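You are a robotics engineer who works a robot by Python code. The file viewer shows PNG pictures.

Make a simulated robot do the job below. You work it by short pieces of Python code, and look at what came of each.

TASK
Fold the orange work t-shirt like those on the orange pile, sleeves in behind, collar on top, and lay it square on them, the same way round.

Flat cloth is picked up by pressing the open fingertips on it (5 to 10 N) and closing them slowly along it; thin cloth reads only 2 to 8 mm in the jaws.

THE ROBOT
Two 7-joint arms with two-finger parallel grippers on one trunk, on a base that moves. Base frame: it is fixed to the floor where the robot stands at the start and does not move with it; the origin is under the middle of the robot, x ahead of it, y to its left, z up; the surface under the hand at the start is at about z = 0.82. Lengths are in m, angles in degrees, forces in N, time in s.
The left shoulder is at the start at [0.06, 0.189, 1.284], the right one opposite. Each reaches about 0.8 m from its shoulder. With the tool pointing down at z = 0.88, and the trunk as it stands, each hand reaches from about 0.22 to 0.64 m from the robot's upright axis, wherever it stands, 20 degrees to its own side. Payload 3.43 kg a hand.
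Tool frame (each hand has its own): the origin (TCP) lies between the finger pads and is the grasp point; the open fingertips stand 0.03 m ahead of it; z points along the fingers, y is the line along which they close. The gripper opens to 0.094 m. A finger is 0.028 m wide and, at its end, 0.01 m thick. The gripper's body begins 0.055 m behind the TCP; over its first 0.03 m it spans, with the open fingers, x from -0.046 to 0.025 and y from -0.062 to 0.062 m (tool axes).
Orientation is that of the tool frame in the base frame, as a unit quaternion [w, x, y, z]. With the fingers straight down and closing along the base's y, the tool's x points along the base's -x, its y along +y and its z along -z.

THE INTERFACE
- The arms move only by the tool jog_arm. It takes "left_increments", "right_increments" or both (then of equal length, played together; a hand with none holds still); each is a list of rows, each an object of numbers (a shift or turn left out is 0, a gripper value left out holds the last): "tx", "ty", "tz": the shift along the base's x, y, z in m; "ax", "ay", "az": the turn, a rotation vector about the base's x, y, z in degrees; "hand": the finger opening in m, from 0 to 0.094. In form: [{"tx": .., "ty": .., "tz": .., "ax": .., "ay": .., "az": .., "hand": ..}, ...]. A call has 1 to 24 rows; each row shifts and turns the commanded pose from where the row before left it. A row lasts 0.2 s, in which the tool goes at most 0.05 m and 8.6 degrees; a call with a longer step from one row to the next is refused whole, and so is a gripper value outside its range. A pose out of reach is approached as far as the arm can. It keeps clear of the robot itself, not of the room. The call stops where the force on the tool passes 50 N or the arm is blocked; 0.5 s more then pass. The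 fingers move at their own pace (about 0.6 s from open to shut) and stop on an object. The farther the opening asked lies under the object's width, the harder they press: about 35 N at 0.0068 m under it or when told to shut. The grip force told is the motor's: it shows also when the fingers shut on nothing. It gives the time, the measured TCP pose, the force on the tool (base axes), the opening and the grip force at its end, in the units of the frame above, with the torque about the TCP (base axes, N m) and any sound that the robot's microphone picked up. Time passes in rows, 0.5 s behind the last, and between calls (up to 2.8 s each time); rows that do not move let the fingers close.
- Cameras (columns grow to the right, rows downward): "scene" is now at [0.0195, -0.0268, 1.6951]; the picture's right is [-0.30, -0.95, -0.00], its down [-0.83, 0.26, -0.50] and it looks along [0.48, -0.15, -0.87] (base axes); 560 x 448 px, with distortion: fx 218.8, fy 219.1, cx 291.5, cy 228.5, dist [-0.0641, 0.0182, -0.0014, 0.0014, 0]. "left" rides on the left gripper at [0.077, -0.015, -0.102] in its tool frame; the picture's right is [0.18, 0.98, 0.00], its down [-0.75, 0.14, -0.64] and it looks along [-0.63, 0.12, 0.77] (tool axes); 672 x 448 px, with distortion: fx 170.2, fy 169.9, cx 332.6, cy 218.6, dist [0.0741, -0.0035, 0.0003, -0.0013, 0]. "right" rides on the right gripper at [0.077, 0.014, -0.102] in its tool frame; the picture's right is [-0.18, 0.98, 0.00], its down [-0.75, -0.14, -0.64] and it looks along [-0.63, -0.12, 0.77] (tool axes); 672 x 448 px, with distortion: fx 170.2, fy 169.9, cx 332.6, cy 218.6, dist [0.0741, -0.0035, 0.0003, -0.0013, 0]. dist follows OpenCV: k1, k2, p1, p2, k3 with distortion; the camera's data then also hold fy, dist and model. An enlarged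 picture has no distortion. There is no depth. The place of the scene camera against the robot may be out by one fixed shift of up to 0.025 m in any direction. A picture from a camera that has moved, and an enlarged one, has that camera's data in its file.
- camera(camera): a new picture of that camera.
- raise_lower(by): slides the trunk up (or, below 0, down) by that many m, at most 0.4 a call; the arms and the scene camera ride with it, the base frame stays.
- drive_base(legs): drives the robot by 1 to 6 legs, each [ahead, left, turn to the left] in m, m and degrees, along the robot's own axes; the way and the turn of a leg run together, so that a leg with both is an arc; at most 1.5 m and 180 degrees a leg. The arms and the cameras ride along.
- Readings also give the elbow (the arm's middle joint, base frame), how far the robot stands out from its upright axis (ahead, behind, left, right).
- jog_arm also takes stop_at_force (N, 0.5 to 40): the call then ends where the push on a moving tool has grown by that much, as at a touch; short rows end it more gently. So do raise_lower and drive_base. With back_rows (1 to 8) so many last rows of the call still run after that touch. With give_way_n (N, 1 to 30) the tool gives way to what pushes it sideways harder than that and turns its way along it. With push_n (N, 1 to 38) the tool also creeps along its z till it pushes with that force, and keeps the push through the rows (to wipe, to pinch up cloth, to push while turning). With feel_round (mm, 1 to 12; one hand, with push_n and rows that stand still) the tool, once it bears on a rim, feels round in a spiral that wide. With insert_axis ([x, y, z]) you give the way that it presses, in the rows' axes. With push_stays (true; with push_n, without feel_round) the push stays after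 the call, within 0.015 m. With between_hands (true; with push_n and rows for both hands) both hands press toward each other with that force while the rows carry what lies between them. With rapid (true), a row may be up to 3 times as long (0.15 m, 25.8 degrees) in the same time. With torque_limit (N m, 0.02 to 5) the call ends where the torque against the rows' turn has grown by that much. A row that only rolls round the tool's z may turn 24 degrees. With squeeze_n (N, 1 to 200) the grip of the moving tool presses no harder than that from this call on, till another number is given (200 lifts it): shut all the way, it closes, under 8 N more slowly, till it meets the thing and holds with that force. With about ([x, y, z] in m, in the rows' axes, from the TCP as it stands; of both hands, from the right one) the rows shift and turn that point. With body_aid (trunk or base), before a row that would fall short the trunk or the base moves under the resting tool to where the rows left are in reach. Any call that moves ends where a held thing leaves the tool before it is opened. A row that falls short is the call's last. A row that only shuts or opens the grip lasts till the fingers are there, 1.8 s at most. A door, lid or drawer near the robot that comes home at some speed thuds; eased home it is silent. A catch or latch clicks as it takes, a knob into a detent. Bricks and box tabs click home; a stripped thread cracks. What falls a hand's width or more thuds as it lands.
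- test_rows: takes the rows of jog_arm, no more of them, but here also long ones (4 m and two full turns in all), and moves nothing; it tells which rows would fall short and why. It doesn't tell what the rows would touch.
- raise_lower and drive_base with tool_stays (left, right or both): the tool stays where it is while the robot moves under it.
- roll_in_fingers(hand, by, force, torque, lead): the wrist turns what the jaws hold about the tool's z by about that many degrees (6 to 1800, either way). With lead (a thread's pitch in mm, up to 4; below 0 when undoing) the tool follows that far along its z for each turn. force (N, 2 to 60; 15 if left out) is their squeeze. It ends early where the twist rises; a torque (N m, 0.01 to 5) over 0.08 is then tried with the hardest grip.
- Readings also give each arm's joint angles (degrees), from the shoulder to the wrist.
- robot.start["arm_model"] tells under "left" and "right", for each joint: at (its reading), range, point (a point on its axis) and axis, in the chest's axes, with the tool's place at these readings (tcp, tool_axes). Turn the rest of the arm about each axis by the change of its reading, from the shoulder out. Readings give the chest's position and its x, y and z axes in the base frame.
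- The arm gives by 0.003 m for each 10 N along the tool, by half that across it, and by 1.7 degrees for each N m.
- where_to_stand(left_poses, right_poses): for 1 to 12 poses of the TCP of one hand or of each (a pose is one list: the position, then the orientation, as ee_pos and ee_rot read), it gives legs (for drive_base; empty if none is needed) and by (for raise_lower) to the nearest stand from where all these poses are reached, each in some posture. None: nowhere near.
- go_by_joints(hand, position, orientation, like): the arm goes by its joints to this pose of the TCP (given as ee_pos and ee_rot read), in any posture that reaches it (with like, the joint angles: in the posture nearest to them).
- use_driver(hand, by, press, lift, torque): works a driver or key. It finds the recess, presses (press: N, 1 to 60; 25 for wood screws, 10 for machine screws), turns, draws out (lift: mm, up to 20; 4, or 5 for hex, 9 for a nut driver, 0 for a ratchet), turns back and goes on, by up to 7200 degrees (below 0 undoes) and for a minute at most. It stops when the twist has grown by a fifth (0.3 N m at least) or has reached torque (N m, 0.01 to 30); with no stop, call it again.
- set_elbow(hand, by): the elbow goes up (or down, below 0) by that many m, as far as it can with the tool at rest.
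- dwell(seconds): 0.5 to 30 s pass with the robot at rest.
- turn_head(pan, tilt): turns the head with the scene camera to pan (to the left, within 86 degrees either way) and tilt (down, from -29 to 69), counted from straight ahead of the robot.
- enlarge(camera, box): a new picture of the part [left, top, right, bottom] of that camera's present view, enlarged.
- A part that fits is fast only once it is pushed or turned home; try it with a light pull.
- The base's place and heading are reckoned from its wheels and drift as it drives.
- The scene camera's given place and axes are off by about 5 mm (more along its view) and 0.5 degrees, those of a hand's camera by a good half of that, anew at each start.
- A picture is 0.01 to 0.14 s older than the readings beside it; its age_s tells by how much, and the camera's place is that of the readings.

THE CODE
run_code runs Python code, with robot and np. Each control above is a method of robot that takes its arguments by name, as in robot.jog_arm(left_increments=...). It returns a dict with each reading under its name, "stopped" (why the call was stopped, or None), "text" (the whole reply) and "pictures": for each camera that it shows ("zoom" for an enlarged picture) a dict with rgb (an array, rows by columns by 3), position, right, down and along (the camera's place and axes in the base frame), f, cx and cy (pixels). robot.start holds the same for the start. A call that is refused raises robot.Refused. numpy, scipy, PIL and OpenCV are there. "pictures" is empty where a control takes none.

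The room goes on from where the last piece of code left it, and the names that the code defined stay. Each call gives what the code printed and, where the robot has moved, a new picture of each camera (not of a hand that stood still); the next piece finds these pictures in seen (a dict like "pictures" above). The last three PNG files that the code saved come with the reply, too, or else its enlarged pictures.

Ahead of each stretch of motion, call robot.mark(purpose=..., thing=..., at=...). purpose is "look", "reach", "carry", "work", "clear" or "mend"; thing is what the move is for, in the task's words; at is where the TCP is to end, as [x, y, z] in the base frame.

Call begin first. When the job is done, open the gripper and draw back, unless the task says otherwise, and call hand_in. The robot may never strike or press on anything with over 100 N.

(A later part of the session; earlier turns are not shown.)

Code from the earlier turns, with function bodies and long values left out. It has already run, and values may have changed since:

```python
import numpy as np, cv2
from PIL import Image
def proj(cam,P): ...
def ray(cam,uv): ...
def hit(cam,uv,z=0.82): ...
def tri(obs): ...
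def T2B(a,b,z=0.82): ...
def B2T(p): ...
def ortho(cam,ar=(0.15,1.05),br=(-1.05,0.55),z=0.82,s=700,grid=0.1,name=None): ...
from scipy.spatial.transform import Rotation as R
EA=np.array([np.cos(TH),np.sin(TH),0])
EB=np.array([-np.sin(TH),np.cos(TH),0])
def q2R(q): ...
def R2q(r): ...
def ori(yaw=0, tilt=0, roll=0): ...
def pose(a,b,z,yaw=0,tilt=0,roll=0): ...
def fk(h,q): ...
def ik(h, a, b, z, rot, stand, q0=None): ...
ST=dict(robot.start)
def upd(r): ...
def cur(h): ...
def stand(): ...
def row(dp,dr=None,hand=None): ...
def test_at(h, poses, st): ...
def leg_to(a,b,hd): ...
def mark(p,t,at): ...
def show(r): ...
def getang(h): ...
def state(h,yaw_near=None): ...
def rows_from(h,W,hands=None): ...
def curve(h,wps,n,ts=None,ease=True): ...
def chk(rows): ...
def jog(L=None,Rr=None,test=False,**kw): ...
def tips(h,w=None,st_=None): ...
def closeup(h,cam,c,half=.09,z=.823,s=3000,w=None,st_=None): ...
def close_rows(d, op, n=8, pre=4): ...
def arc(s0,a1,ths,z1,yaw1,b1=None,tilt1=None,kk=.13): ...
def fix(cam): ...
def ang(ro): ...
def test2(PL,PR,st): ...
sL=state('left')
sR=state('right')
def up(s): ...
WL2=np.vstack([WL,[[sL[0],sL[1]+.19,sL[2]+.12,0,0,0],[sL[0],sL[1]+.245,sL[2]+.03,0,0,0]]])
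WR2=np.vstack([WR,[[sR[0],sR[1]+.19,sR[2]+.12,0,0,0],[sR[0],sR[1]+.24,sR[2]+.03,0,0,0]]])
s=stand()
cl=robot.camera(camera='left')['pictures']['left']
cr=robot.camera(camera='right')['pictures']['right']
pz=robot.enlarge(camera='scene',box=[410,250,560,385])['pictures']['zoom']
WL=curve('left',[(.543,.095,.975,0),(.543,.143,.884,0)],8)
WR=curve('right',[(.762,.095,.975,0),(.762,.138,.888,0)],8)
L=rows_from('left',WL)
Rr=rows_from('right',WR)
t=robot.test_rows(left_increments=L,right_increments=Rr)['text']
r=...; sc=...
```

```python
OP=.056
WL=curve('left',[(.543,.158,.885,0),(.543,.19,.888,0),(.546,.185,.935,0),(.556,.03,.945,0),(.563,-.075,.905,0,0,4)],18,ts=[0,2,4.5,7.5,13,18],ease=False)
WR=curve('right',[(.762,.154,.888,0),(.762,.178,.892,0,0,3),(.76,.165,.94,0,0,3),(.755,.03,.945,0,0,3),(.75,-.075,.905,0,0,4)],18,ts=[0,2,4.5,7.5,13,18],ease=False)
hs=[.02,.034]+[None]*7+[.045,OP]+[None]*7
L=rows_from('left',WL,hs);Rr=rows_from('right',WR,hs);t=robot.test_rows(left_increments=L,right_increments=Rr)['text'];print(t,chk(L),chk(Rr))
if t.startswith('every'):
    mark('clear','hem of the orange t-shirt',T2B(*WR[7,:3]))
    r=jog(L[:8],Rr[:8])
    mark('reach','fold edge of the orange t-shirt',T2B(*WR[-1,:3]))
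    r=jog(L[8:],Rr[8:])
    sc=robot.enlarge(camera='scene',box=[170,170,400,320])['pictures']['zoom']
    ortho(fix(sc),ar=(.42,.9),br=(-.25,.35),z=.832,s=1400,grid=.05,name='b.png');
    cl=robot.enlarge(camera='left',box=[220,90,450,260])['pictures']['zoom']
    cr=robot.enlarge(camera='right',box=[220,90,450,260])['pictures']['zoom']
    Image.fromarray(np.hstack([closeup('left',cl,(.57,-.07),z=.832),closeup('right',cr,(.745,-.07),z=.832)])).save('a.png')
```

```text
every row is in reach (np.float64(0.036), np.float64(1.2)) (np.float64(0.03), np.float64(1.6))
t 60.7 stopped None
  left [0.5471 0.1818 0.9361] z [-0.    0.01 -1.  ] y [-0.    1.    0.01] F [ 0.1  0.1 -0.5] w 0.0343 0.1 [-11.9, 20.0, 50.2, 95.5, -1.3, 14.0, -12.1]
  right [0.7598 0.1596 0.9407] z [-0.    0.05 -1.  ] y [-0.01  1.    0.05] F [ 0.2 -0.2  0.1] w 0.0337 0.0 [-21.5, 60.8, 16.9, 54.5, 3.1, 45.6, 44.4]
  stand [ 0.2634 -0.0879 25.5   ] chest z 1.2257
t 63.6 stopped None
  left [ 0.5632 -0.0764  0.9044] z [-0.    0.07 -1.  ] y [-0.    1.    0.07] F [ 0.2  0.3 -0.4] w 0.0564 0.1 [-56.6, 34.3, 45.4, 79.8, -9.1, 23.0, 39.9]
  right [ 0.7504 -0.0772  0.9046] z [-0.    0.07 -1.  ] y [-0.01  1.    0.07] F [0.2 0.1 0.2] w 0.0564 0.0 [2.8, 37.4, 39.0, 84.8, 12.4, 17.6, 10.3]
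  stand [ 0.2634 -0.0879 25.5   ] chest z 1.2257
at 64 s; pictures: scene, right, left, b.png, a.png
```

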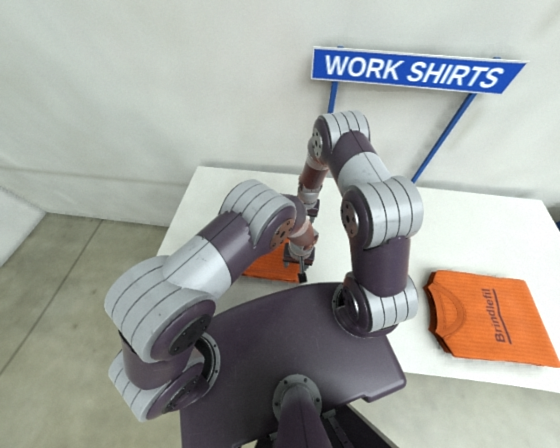

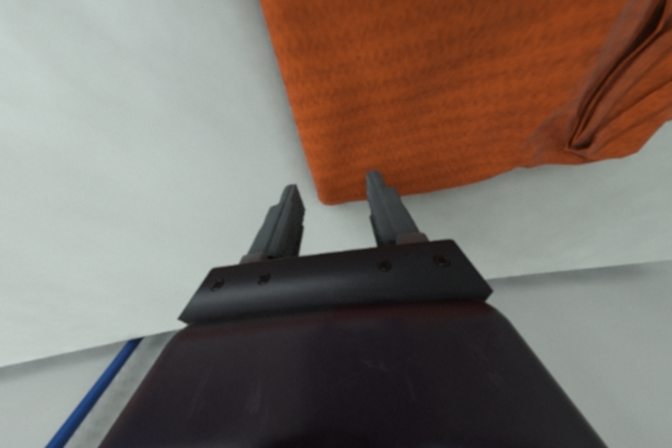

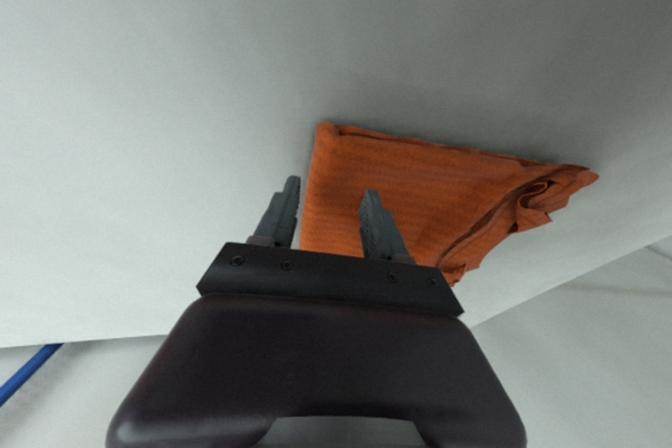

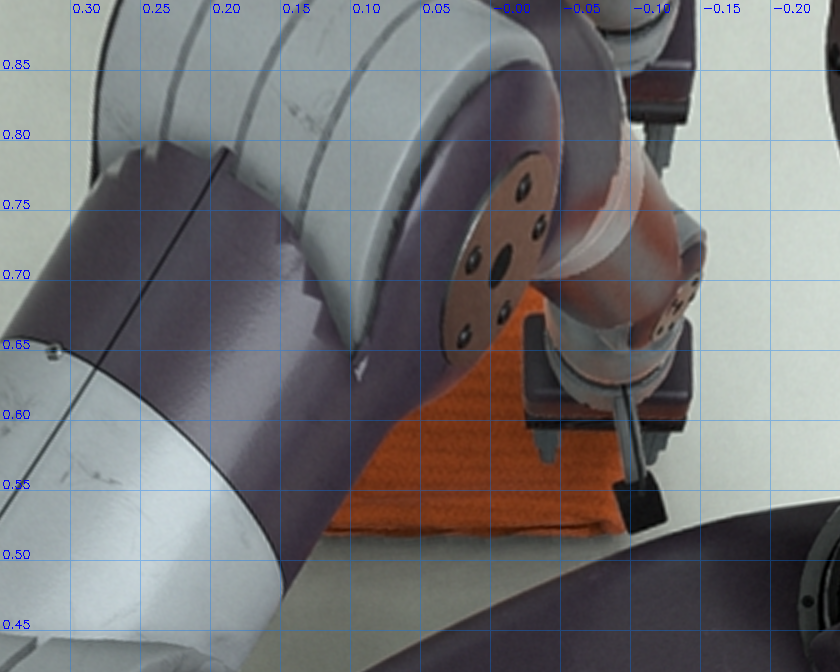

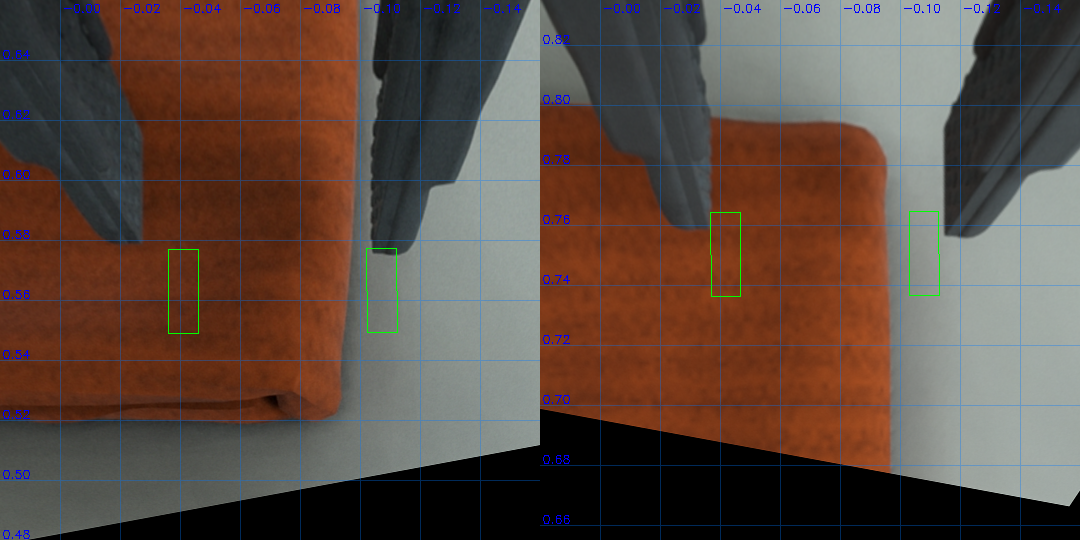

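```python
e1=robot.enlarge(camera='left',box=[410,130,620,300])['pictures']['zoom']
e2=robot.enlarge(camera='right',box=[480,0,672,190])['pictures']['zoom']
HS=.0935
def pair(ma,mb,z,ph,roll=0):
    c,s=np.cos(np.radians(ph)),np.sin(np.radians(ph))
    return (ma-HS*c,mb-HS*s,z,ph,0,roll),(ma+HS*c,mb+HS*s,z,ph,0,roll)
def test3(seq):
    # seq: list of (poseL,poseR,stand)
    s=stand();out={}
    for i,h in enumerate(('left','right')):
        p,r=cur(h);rows=[]
        for e in seq:
            w=list(e[i]);st=e[2];Rd=R.from_euler('z',s[2]-st[2],degrees=True);dz=ST['chest position'][2]-(1.2833+st[3])
            P=T2B(s[0],s[1],0)+Rd.apply(T2B(*w[:3])-T2B(st[0],st[1],0))+np.array([0,0,dz]);RR=Rd*ori(*w[3:])
            rows.append(row(P-p,RR*r.inv()));p,r=P,RR
        out[h+'_increments']=rows
    return robot.test_rows(**out)['text']
s=stand()
for tr in(.10,.13):
  for A0,B0,HD in[(.10,-.27,-60),(.13,-.27,-60),(.08,-.25,-50),(.12,-.29,-70)]:
    s0=(s[0],s[1],s[2],-.058);s1=(s[0],s[1],s[2],tr);s2=(A0,B0,HD,tr);s3=(A0,B0-.26,HD,tr)
    seq=[(*pair(.657,.02,1.05,0),s0),(*pair(.63,.07,1.25,-35),s1),(*pair(.478,-.50,1.25,-180),s2),(*pair(.478,-.58,1.12,-180),s2),(*pair(.478,-.86,1.0,-180),s3),(*pair(.478,-.905,.905,-180),s3)]
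    print(tr,A0,B0,HD,test3(seq))
```

```text
0.1 0.1 -0.27 -60 every row is in reach
0.1 0.13 -0.27 -60 every row is in reach
0.1 0.08 -0.25 -50 left hand would fall short: row 6 (row 6: joint 6 at its end (1 is at the shoulder); short by 0.044 m and 0.0 degrees; the last pose is in reach with the trunk moved by -0.15 m; with body_aid the robot looks for a place from which the rows are in reach)
0.1 0.12 -0.29 -70 every row is in reach
0.13 0.1 -0.27 -60 every row is in reach
0.13 0.13 -0.27 -60 every row is in reach
0.13 0.08 -0.25 -50 left hand would fall short: row 6 (row 6: joint 6 at its end (1 is at the shoulder); short by 0.061 m and 0.0 degrees; the last pose is in reach with the trunk moved by -0.15 m; with body_aid the robot looks for a place from which the rows are in reach)
0.13 0.12 -0.29 -70 every row is in reach
at 64 s; pictures: scene, 133_zoom.png, 134_zoom.png
```

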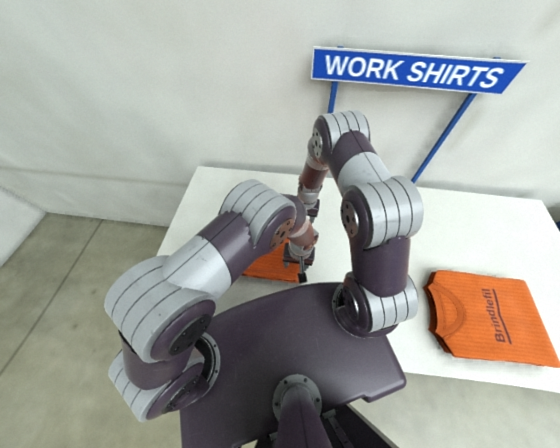

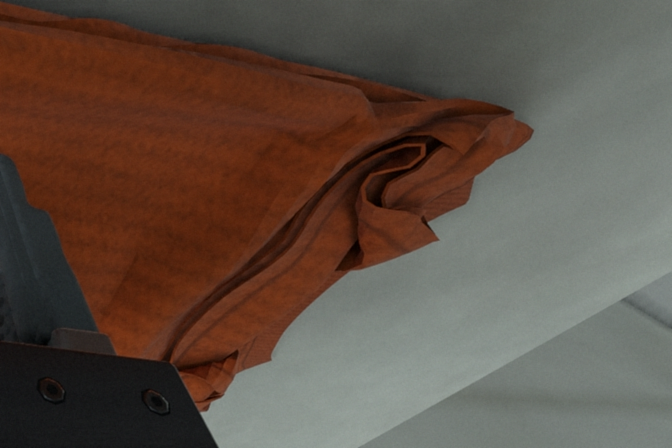

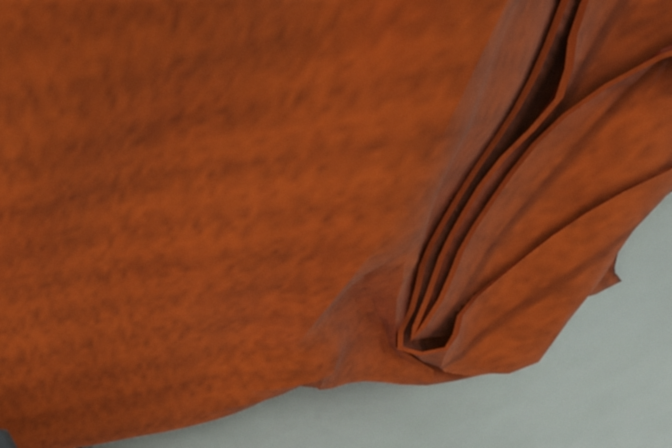

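```python
mark('reach','fold edge of the orange t-shirt',T2B(.75,-.052,.86))
r=jog(rows_from('left',curve('left',[(.564,-.0735,.870,0,0,4)],3)),rows_from('right',curve('right',[(.751,-.0735,.870,0,0,4)],3)))
def close_rows2(d,op,wend,n=8,pre=4):
    v=T2B(d[0],d[1],0)*(op-wend)/2/n
    return [{'tx':0.}]*pre+[row(v,None,op-(op-wend)*(i+1)/n) for i in range(n)]+[{'tx':0.,'hand':0.004},{'tx':0.,'hand':0.0},{'tx':0.}]
r=jog(close_rows2((0,1),OP,.010,n=8,pre=10),close_rows2((0,1),OP,.010,n=8,pre=10),push_n=8)
cl=robot.enlarge(camera='left',box=[240,90,460,260])['pictures']['zoom']
cr=robot.enlarge(camera='right',box=[240,90,460,260])['pictures']['zoom']
```

```text
t 64.7 stopped None
  left [ 0.5636 -0.0728  0.8703] z [ 0.    0.07 -1.  ] y [0.   1.   0.07] F [ 0.5  0.2 -0.6] w 0.0564 0.1 [-56.1, 39.7, 46.6, 76.4, -10.6, 19.4, 40.5]
  right [ 0.7507 -0.0732  0.8706] z [ 0.    0.07 -1.  ] y [0.   1.   0.07] F [0.1 0.1 0.1] w 0.0564 0.0 [2.2, 43.1, 40.1, 80.7, 14.3, 14.8, 9.4]
  stand [ 0.2634 -0.0879 25.5   ] chest z 1.2258
t 69.3 stopped None
  left [ 0.5641 -0.0504  0.8586] z [ 0.01  0.07 -1.  ] y [0.   1.   0.07] F [ 0.3 -2.   9.8] w 0.0086 21.5 [-52.9, 40.6, 47.9, 76.6, -12.7, 16.8, 39.6]
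  right [ 0.7498 -0.0487  0.8576] z [ 0.    0.07 -1.  ] y [0.   1.   0.07] F [-0.9 -0.5  8.1] w 0.0086 34.1 [-1.1, 47.5, 38.0, 77.6, 12.9, 15.4, 14.1]
  stand [ 0.2634 -0.0879 25.5   ] chest z 1.2254
at 69 s; pictures: scene, right, left, 146_zoom.png, 147_zoom.png
```

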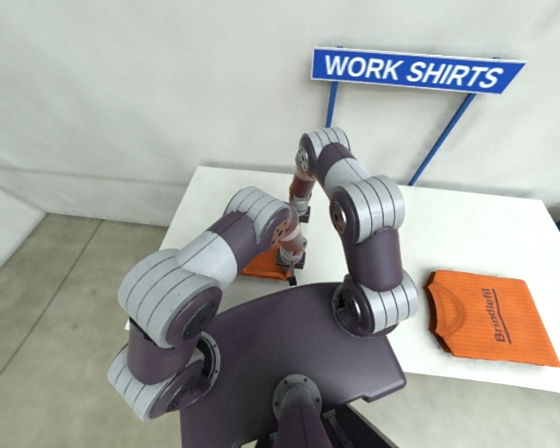

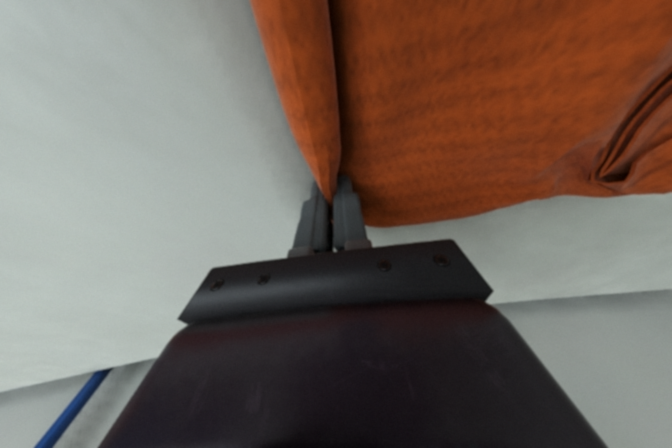

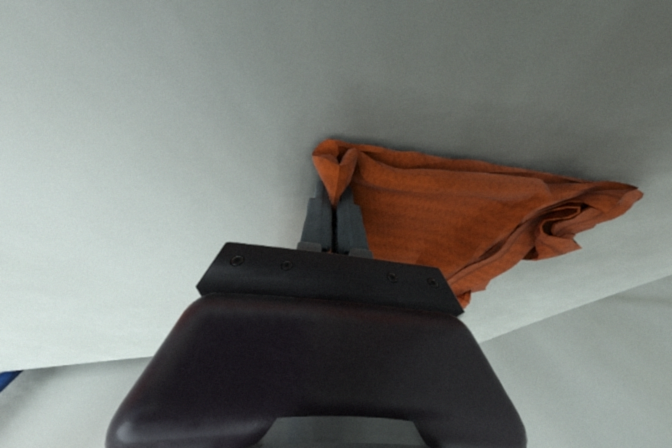

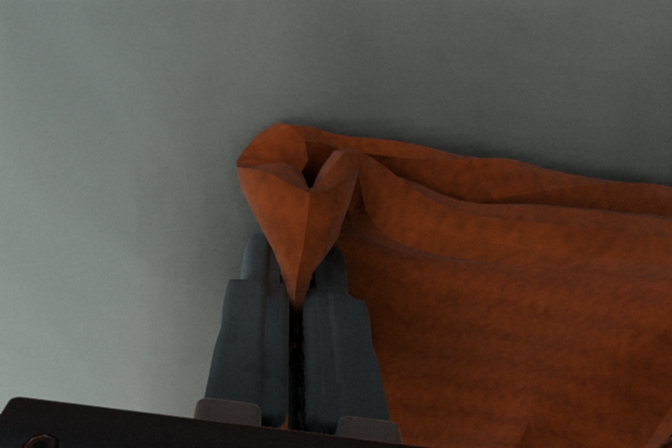

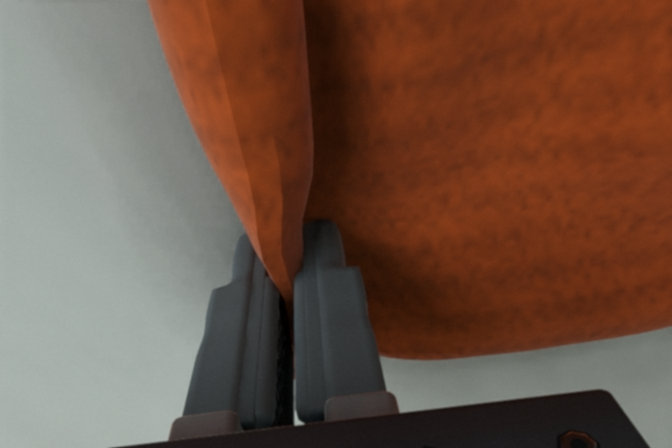

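```python
sL=state('left');sR=state('right')
def up(s): return [(s[0],s[1]+.012,s[2]+.04,0,0,4),(s[0],s[1]+.055,s[2]+.12,0,0,2),(s[0],s[1]+.11,1.055,0,0,0)]
WL=curve('left',up(sL),10);WR=curve('right',up(sR),10)
L=rows_from('left',WL);Rr=rows_from('right',WR);t=robot.test_rows(left_increments=L,right_increments=Rr)['text'];print(t,chk(L),chk(Rr))
if t.startswith('every'):
    mark('carry','folded orange t-shirt',T2B(.385,-.90,.91))
    r=jog(L,Rr)
    if r['stopped'] is None and min(ST['left_grip_width'],ST['right_grip_width'])>.006:
        r=upd(robot.raise_lower(by=0.165));show(r)
```

```text
every row is in reach (np.float64(0.028), np.float64(0.8)) (np.float64(0.028), np.float64(0.8))
t 71.8 stopped None
  left [0.5639 0.062  1.0518] z [-0.  0. -1.] y [0. 1. 0.] F [ 0.9  0.1 -0.8] w 0.0083 20.0 [-33.2, 6.2, 39.6, 102.5, -0.4, 31.6, 8.3]
  right [0.7511 0.0618 1.0519] z [ 0. -0. -1.] y [ 0.  1. -0.] F [-0.3  0.1 -0.6] w 0.0083 32.9 [-15.1, 33.5, 22.1, 77.9, -0.3, 46.4, 40.9]
  stand [ 0.2634 -0.0879 25.5   ] chest z 1.2257
t 74.6 stopped None
  left [0.5638 0.0627 1.2162] z [-0.  0. -1.] y [0. 1. 0.] F [ 0.9 -0.  -0.9] w 0.0083 20.3 [-33.2, 6.1, 39.4, 102.7, -0.5, 31.7, 8.3]
  right [0.7515 0.0625 1.2161] z [ 0. -0. -1.] y [ 0.  1. -0.] F [-0.8  0.1 -0.8] w 0.0083 33.4 [-15.2, 33.6, 21.8, 78.0, -0.3, 46.4, 41.0]
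  stand [ 0.2634 -0.0879 25.5   ] chest z 1.3892
at 75 s; pictures: scene, right, left
```

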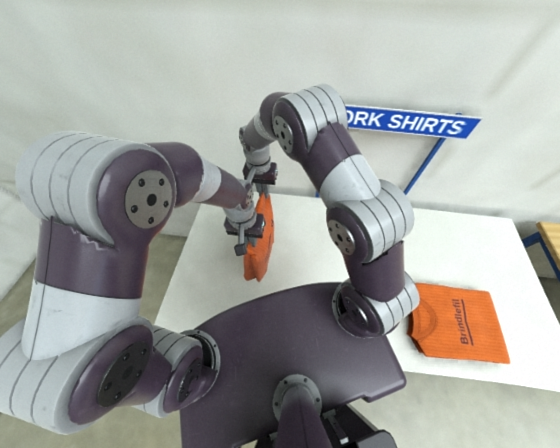

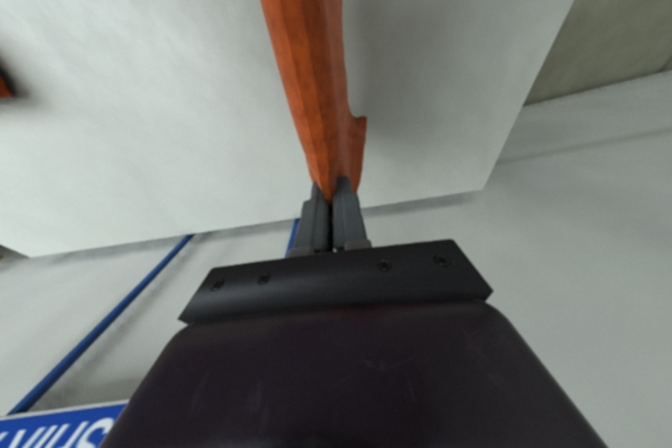

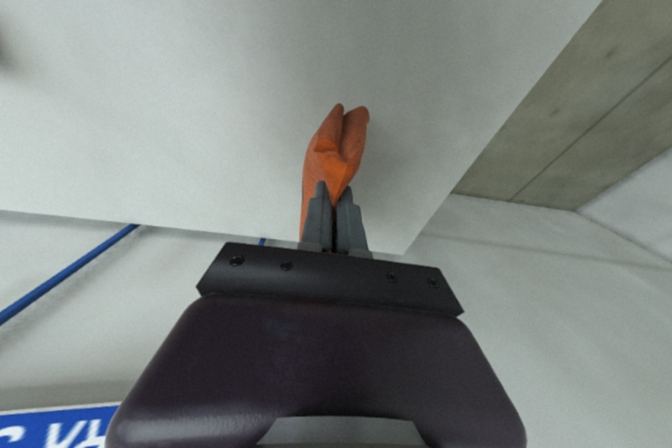

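```python
hz=robot.enlarge(camera='scene',box=[200,180,320,290])['pictures']['zoom']
def rot2(d): c,s=np.cos(np.radians(d)),np.sin(np.radians(d));return np.array([[c,-s],[s,c]])
s=stand();TG=(.12,-.265,-60.)
lg=leg_to(*TG);print(lg)
relm=rot2(-TG[2])@(np.array([.478,-.49])-TG[:2])
p=np.array(s[:2]);hd=s[2]
for i in range(10):
    p=p+rot2(hd+lg[2]/20)@np.array(lg[:2])/10;hd+=lg[2]/10
    col=max((p+rot2(hd)@np.array(c))[0] for c in[(-.097,.125),(-.097,-.125),(-.25,.125),(-.25,-.125)])
    print(p.round(3),round(hd),'column a',round(col,3),'shirt',(p+rot2(hd)@relm).round(3))
m1=np.array(s[:2])+rot2(s[2])@relm;ph1=-180+(s[2]-TG[2]);print(m1,ph1)
sL=state('left');sR=state('right');m0=(sL[:3]+sR[:3])/2;HS=np.linalg.norm(sL[:2]-sR[:2])/2;print(m0,HS)
n=20;uu=np.arange(1,n+1)/n;uu=.35*uu+.65*(.5-.5*np.cos(np.pi*uu))
PP=[pair(*(m0+(np.r_[m1,1.228]-m0)*f),ph1*f) for f in uu]
L=rows_from('left',[p[0] for p in PP]);Rr=rows_from('right',[p[1] for p in PP]);jog(L,Rr,test=True)
```

```text
[-0.0928504324797931, -0.23261273930358276, -85.5]
[ 0.263 -0.113] 17 column a 0.207 shirt [0.563 0.185]
[ 0.259 -0.138] 8 column a 0.182 shirt [0.6   0.112]
[ 0.252 -0.162] 0 column a 0.155 shirt [0.626 0.035]
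[ 0.241 -0.184] -9 column a 0.164 shirt [ 0.64  -0.045]
[ 0.226 -0.205] -17 column a 0.171 shirt [ 0.642 -0.127]
[ 0.209 -0.223] -26 column a 0.176 shirt [ 0.632 -0.208]
[ 0.189 -0.238] -34 column a 0.18 shirt [ 0.61  -0.286]
[ 0.168 -0.251] -43 column a 0.182 shirt [ 0.576 -0.361]
[ 0.144 -0.26 ] -51 column a 0.182 shirt [ 0.532 -0.429]
[ 0.12  -0.265] -60 column a 0.18 shirt [ 0.478 -0.49 ]
[0.5158 0.2513] -94.5
[0.6577 0.0626 1.2161] 0.09382478350627833
[(np.float64(0.021), np.float64(6.5)), (np.float64(0.02), np.float64(6.5))] every row is in reach
at 75 s; pictures: scene, 153_zoom.png
```

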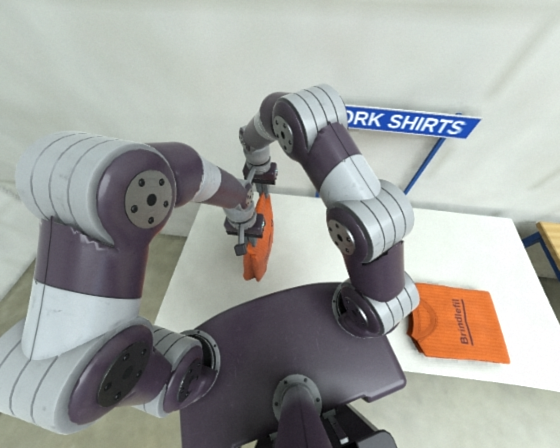

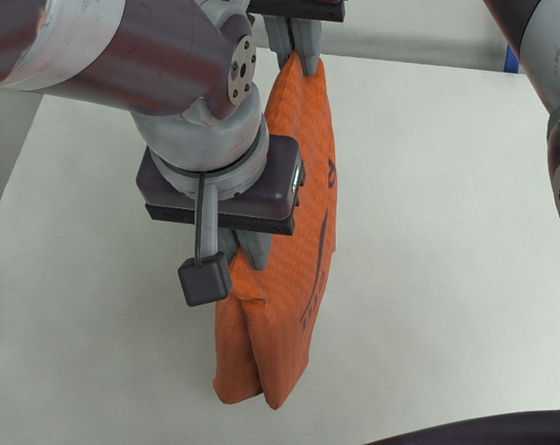

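```python
r=jog(L,Rr)
print(proj(fix(r['pictures']['scene']),T2B(.516,.25,1.03)))
```

```text
t 79.9 stopped None
  left [0.5223 0.3462 1.228 ] z [-0.01 -0.   -1.  ] y [ 1.   -0.08 -0.01] F [-0.3 -3.2 -0.7] w 0.0079 19.5 [14.6, 13.2, 34.6, 93.9, -0.4, 38.8, -134.3]
  right [0.5072 0.16   1.2293] z [-0. -0. -1.] y [ 1.   -0.07 -0.  ] F [ 0.1  3.  -0.7] w 0.0079 31.2 [-49.5, 22.4, 26.1, 90.1, 0.1, 41.3, 169.0]
  stand [ 0.2634 -0.0879 25.5   ] chest z 1.3891
Traceback (most recent call last):
  File "code48", line 3, in <module>
    print(proj(fix(r['pictures']['scene']),T2B(.516,.25,1.03)))
                   ~~~~~~~~~~~~~^^^^^^^^^
KeyError: 'scene'
at 80 s; pictures: scene, right, left
```

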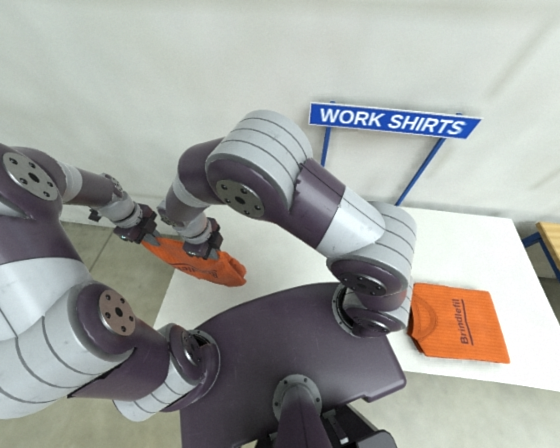

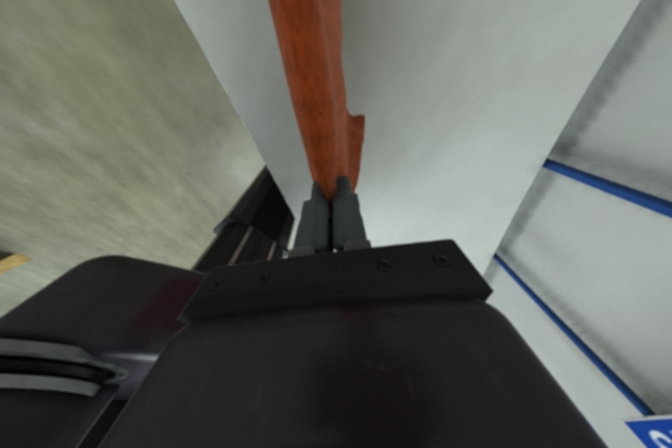

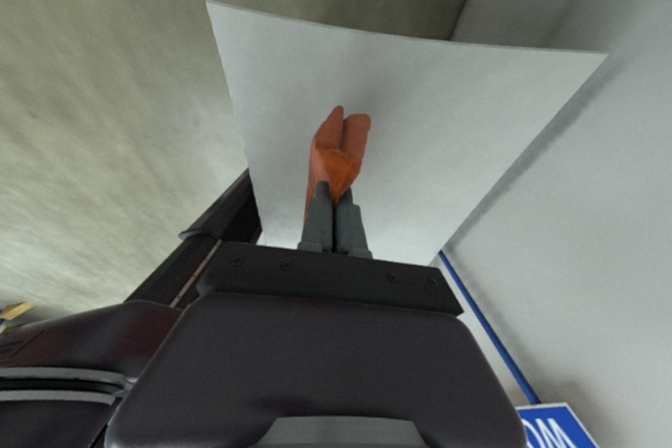

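```python
hz=robot.enlarge(camera='scene',box=[130,205,260,305])['pictures']['zoom']
Image.fromarray(hz['rgb']).resize((1120,int(1120*hz['rgb'].shape[0]/hz['rgb'].shape[1])),Image.BICUBIC).save('a.png')
def vortho(cam,p0,p1,zr=(.80,1.26),ext=.12,s=1500,off=0):
    p0=np.array(p0[:2]);p1=np.array(p1[:2]);d=(p1-p0)/np.linalg.norm(p1-p0);nn=np.array([-d[1],d[0]])
    U=np.arange(-ext,np.linalg.norm(p1-p0)+ext,1/s);Zz=np.arange(zr[1],zr[0],-1/s);UU,ZZ=np.meshgrid(U,Zz)
    ab=p0+off*nn+UU[...,None]*d;P=ab[...,:1]*EA+ab[...,1:]*EB+ZZ[...,None]*np.array([0,0,1.])
    uv=proj(cam,P).astype(np.float32);im=cv2.remap(np.ascontiguousarray(cam['rgb']),uv[...,0],uv[...,1],cv2.INTER_CUBIC)
    for z in np.arange(.8,1.26,.05):
        y=int((zr[1]-z)*s);cv2.line(im,(0,y),(25,y),(0,0,255),1);cv2.putText(im,'%.2f'%z,(2,y-2),0,.4,(0,0,255),1)
    return im
Image.fromarray(vortho(fix(hz),state('left'),state('right'),off=-.015)).save('b.png')
```

```text
at 81 s; pictures: a.png, b.png
```

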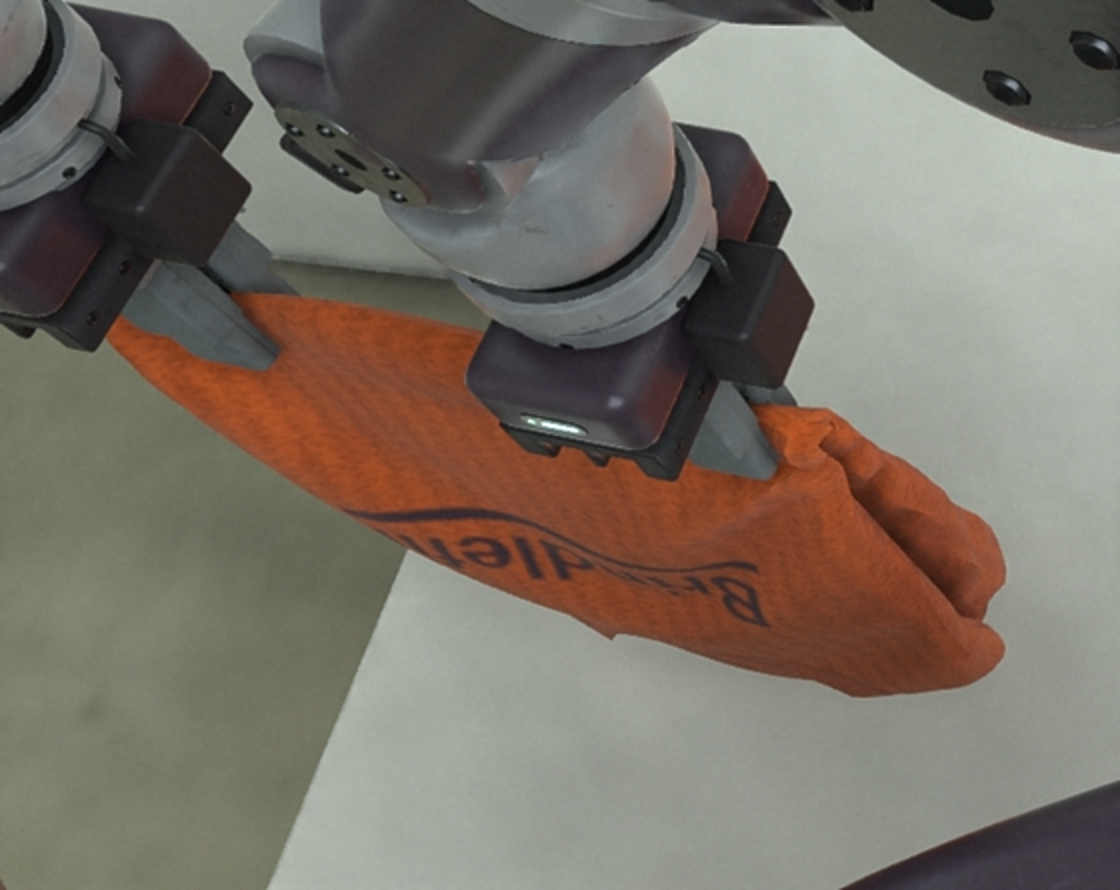

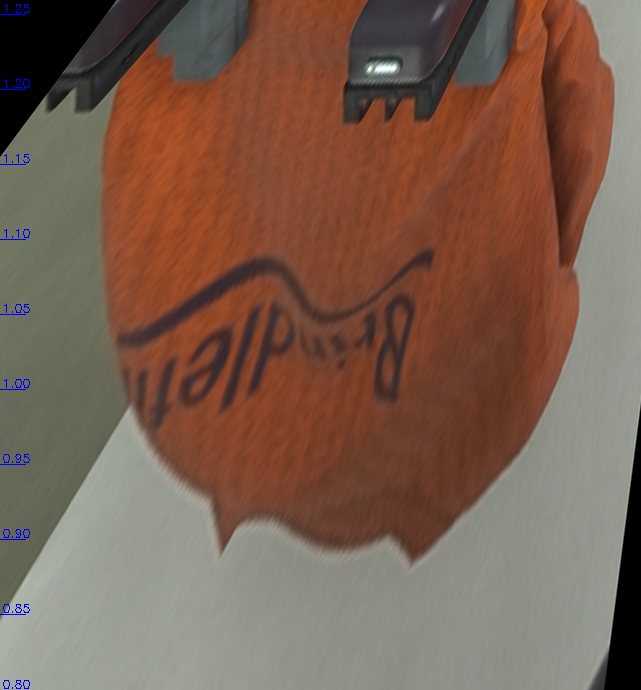

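```python
r=upd(robot.drive_base(legs=[leg_to(*TG)]));show(r)
```

```text
t 84.9 stopped None
  left [ 0.5728 -0.4945  1.2283] z [-0.    0.01 -1.  ] y [-0.   -1.   -0.01] F [-2.9 -0.1 -0.7] w 0.0079 19.0 [14.6, 13.2, 34.6, 93.9, -0.5, 38.8, -134.2]
  right [ 0.3863 -0.4936  1.2293] z [-0.  0. -1.] y [ 0. -1. -0.] F [ 2.7 -0.1 -0.7] w 0.0076 31.0 [-49.5, 22.6, 26.1, 90.0, 0.2, 41.4, 168.9]
  stand [  0.1201  -0.27   -60.3   ] chest z 1.3892
at 85 s; pictures: scene, right, left
```

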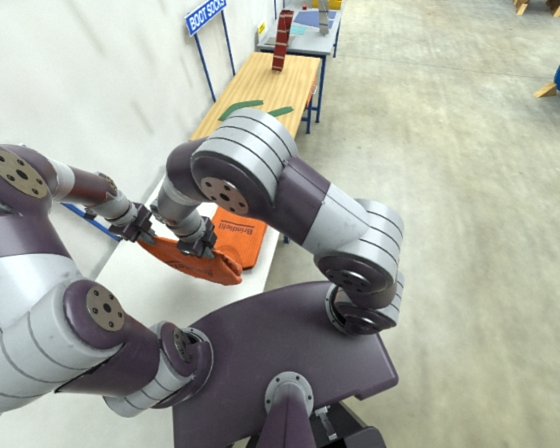

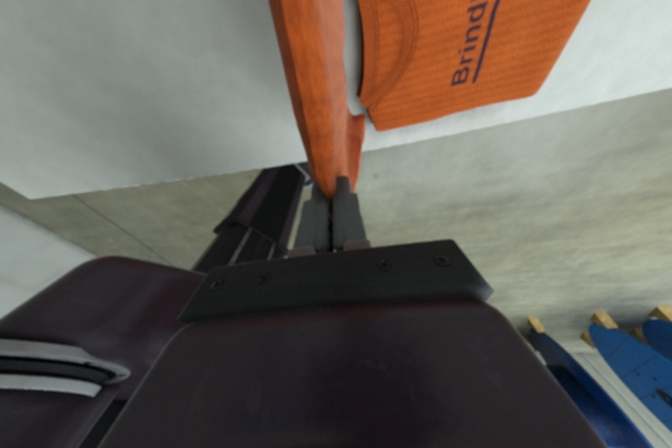

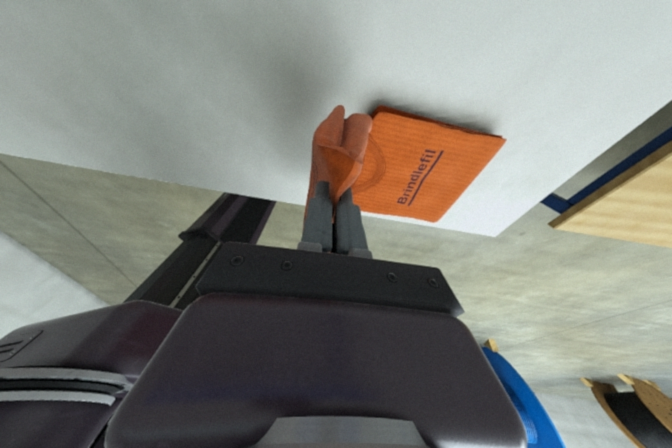

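```python
S8=dict(seen)
pl=robot.enlarge(camera='left',box=[290,80,530,240])['pictures']['zoom']
pr=robot.enlarge(camera='right',box=[320,0,600,187])['pictures']['zoom']
ps=robot.enlarge(camera='scene',box=[170,190,300,300])['pictures']['zoom']
def fix(cam):
    c=dict(cam);c['position']=cam['position']+np.array([0,0,-.021])+R.from_euler('z',stand()[2],degrees=True).apply(T2B(0,.005,0));return c
kw=dict(ar=(.26,.70),br=(-1.0,-.44),z=.865,s=1100,grid=.05)
Image.fromarray(np.hstack([ortho(pl,**kw),ortho(pr,**kw)])).save('a.png')
ortho(fix(ps),name='b.png',**kw);Image.fromarray(pl['rgb']).save('c.png')
```

```text
at 86 s; pictures: a.png, b.png, c.png
```

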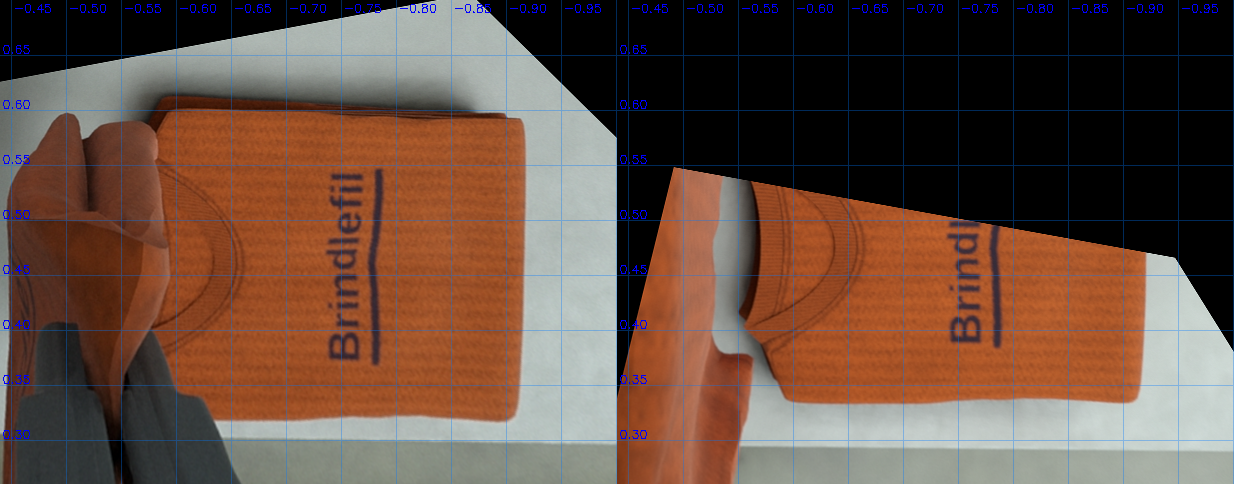

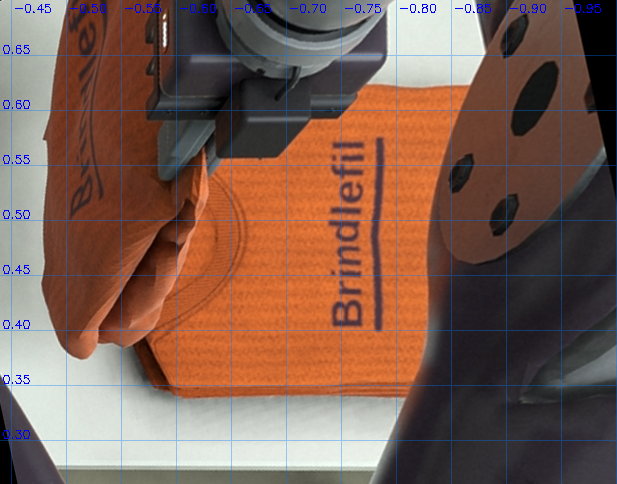

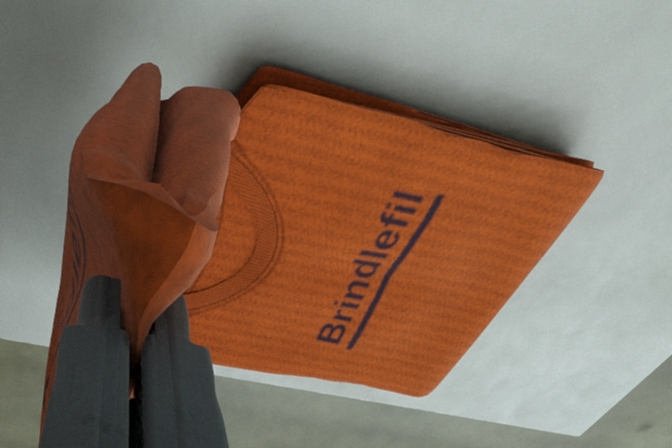

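```python
s=stand();sL=state('left',-180);sR=state('right',-180);print(sL,sR,np.linalg.norm(sL[:2]-sR[:2])/2)
HS=.0922;MA=.4765
tr=ST['chest position'][2]-1.2833
s0=(*s,tr);s1=(s[0],s[1]-.15,s[2],tr);s2=(s[0],s[1]-.15,s[2],tr-.065)
print(test3([(*pair(MA,-.505,1.18,-180),s0),(*pair(MA,-.555,1.135,-180),s0),(*pair(MA,-.79,1.0,-180),s2),(*pair(MA,-.85,.94,-180),s2),(*pair(MA,-.875,.92,-180),s2)]))
```

```text
[   0.5728   -0.4945    1.2283 -180.2408   -0.2216    0.6607] [   0.3863   -0.4936    1.2293 -179.7715   -0.0185    0.113 ] 0.09325634026702957
every row is in reach
at 86 s; pictures: scene
```

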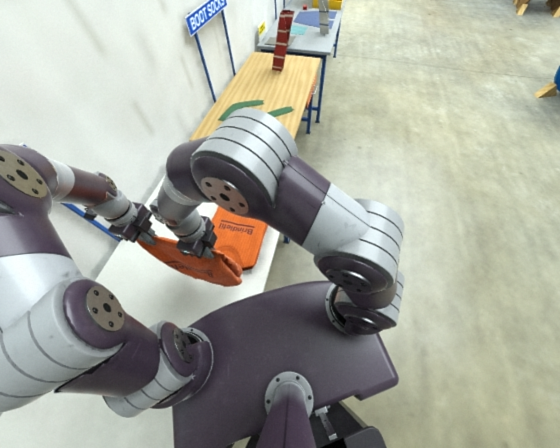

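```python
def pcurve(wps,n,**k):
    return rows_from('left',curve('left',[pair(*w)[0] for w in wps],n,**k)),rows_from('right',curve('right',[pair(*w)[1] for w in wps],n,**k))
mark('carry','folded orange t-shirt onto the orange pile',T2B(MA-HS,-.875,.92))
L,Rr=pcurve([(MA,-.502,1.18,-180),(MA,-.555,1.14,-180)],7)
r=jog(L,Rr)
pl=robot.enlarge(camera='left',box=[230,60,530,260])['pictures']['zoom']
ps=robot.enlarge(camera='scene',box=[150,200,290,310])['pictures']['zoom']
```

```text
t 88.2 stopped None
  left [ 0.5696 -0.5551  1.1396] z [-0.  0. -1.] y [ 0. -1. -0.] F [-1.6 -0.5 -1.2] w 0.0079 19.2 [8.4, 30.6, 36.0, 81.4, 0.1, 32.2, -128.2]
  right [ 0.3848 -0.5549  1.1391] z [-0.  0. -1.] y [ 0.01 -1.   -0.  ] F [ 2.   0.  -0.7] w 0.0076 30.8 [-41.3, 34.7, 29.7, 83.7, 0.2, 31.8, 160.6]
  stand [  0.1203  -0.2699 -60.2   ] chest z 1.3892
at 89 s; pictures: scene, right, left, 167_zoom.png, 168_zoom.png
```

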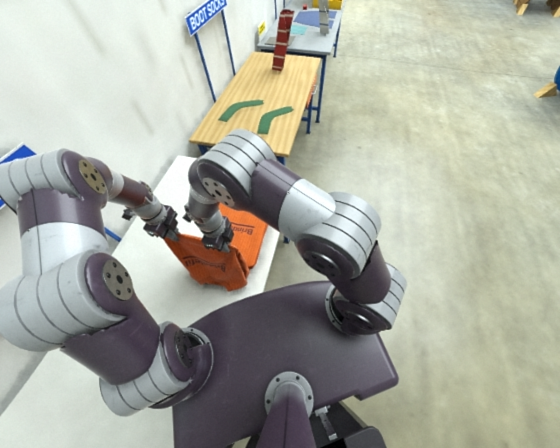

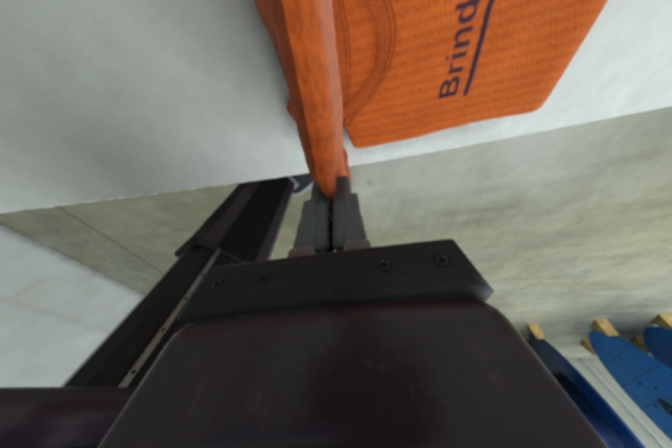

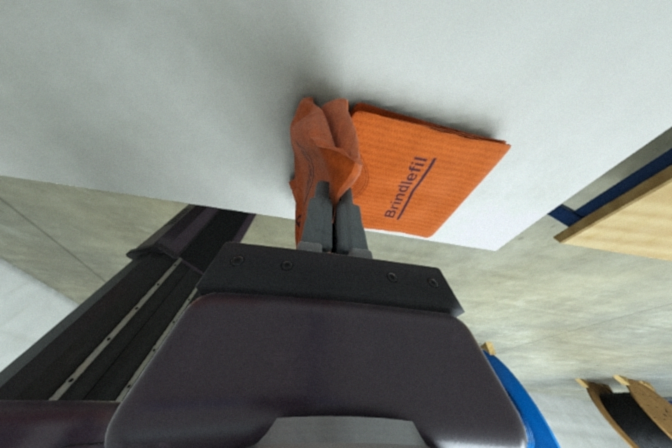

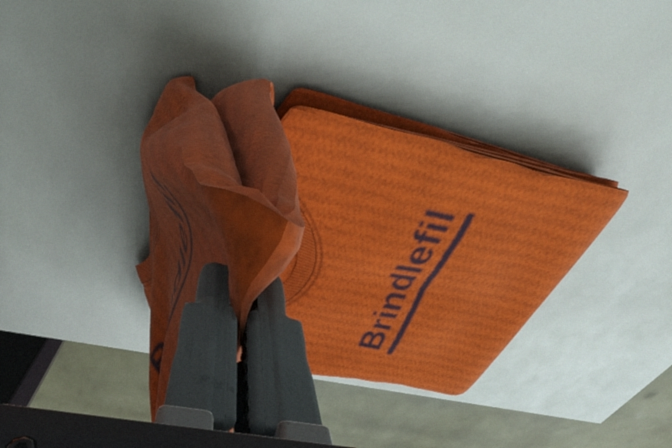

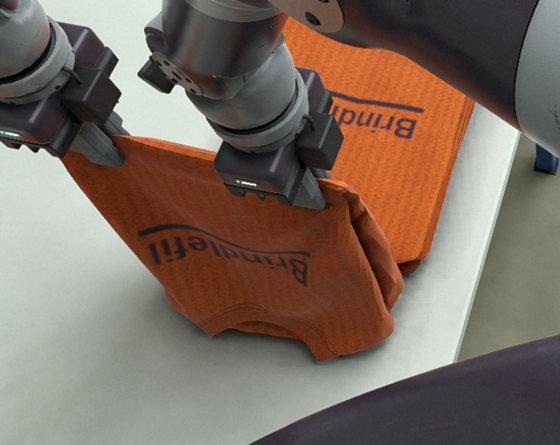

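```python
s=stand()
r=upd(robot.drive_base(legs=[leg_to(s[0],s[1]-.14,s[2])]));show(r)
if r['stopped'] is None:
    r=upd(robot.raise_lower(by=-0.065));show(r)
pl=robot.enlarge(camera='left',box=[170,40,530,280])['pictures']['zoom']
ps=robot.enlarge(camera='scene',box=[150,200,290,330])['pictures']['zoom']
```

```text
t 90.9 stopped None
  left [ 0.5692 -0.694   1.1395] z [-0.  0. -1.] y [ 0.01 -1.   -0.  ] F [-1.1  0.3 -0.5] w 0.0079 19.5 [8.5, 30.5, 36.1, 81.6, 0.1, 32.0, -128.3]
  right [ 0.3855 -0.6947  1.1392] z [-0.  0. -1.] y [ 0. -1. -0.] F [ 1.5  0.1 -0.6] w 0.0076 30.9 [-41.4, 34.7, 29.8, 83.7, 0.0, 31.7, 161.1]
  stand [  0.116   -0.4128 -60.1   ] chest z 1.3892
t 92.4 stopped None
  left [ 0.5692 -0.6929  1.0752] z [-0.  0. -1.] y [ 0.01 -1.   -0.  ] F [-1.6 -0.3 -0.8] w 0.0079 19.7 [8.5, 30.5, 36.2, 81.3, 0.1, 32.1, -128.3]
  right [ 0.3852 -0.694   1.0748] z [ 0.  0. -1.] y [ 0. -1.  0.] F [ 1.3  0.1 -0.4] w 0.0076 30.7 [-41.3, 34.9, 29.8, 83.5, 0.0, 31.8, 161.0]
  stand [  0.1159  -0.4125 -60.1   ] chest z 1.3245
at 93 s; pictures: scene, right, left, 172_zoom.png, 173_zoom.png
```

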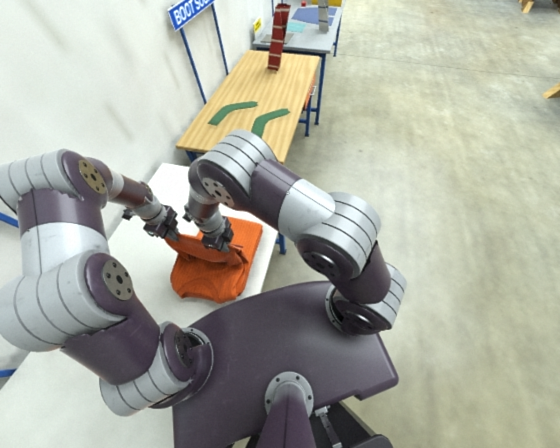

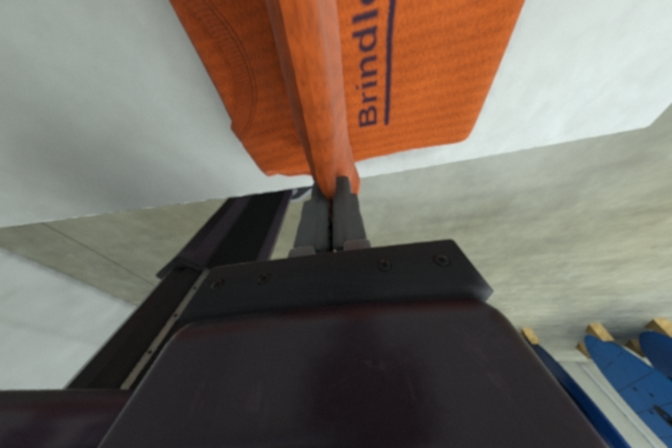

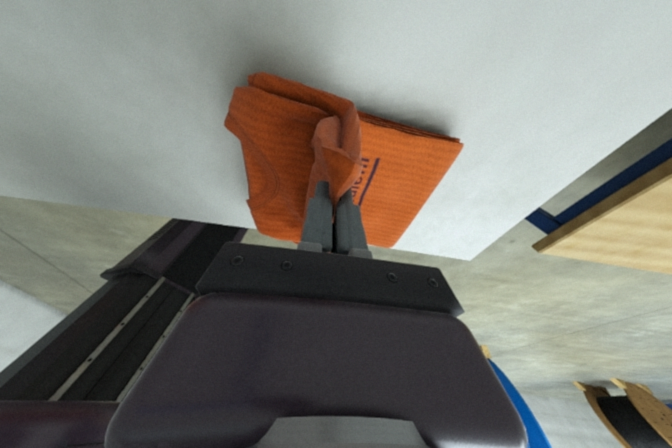

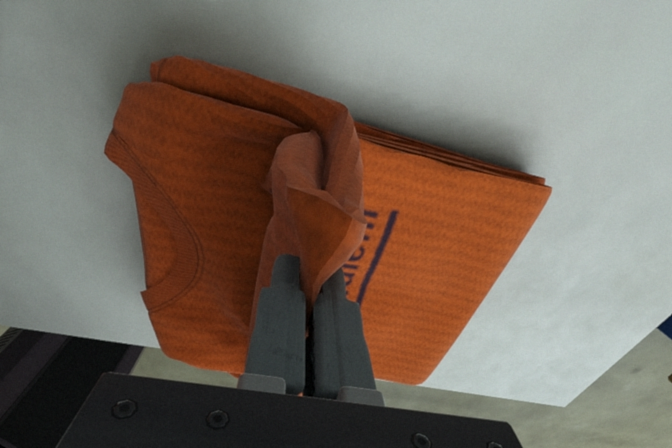

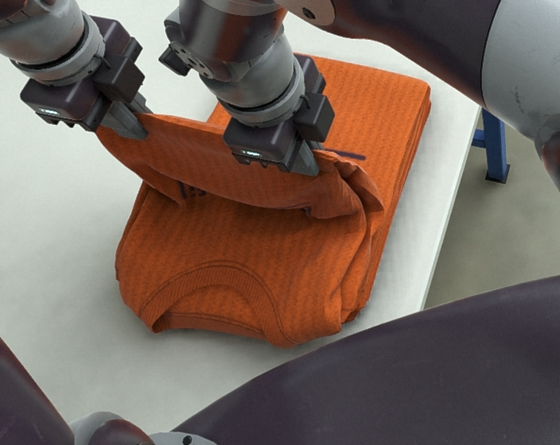

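```python
S9=dict(seen)
pr=robot.enlarge(camera='right',box=[160,0,540,200])['pictures']['zoom']
print('far tip',B2T(tri([(fix(ps),(156,333)),(pl,(105,152))])),'near tip',B2T(tri([(fix(ps),(279,347)),(pl,(141,294))])),B2T(tri([(S9['right'],(231,127)),(pl,(141,294))])))
print('pile far corner',B2T(tri([(fix(ps),(297,54)),(pl,(551,188))])),'pile near corner',B2T(tri([(fix(ps),(428,84)),(pl,(420,384))])),B2T(tri([(S9['right'],(466,140)),(pl,(420,384))])))
kw=dict(ar=(.26,.70),br=(-1.0,-.44),z=.878,s=1100,grid=.05)
Image.fromarray(np.hstack([ortho(pl,**kw),ortho(pr,**kw)])).save('a.png')
ortho(fix(ps),name='b.png',**kw);
```

```text
far tip [ 0.554  -0.5244  0.874 ] near tip [ 0.4138 -0.5382  0.8756] [ 0.4265 -0.5496  0.8918]
pile far corner [ 0.5816 -0.959   0.7952] pile near corner [ 0.3435 -0.891   0.8885] [ 0.345  -0.8899  0.89  ]
at 93 s; pictures: a.png, b.png
```

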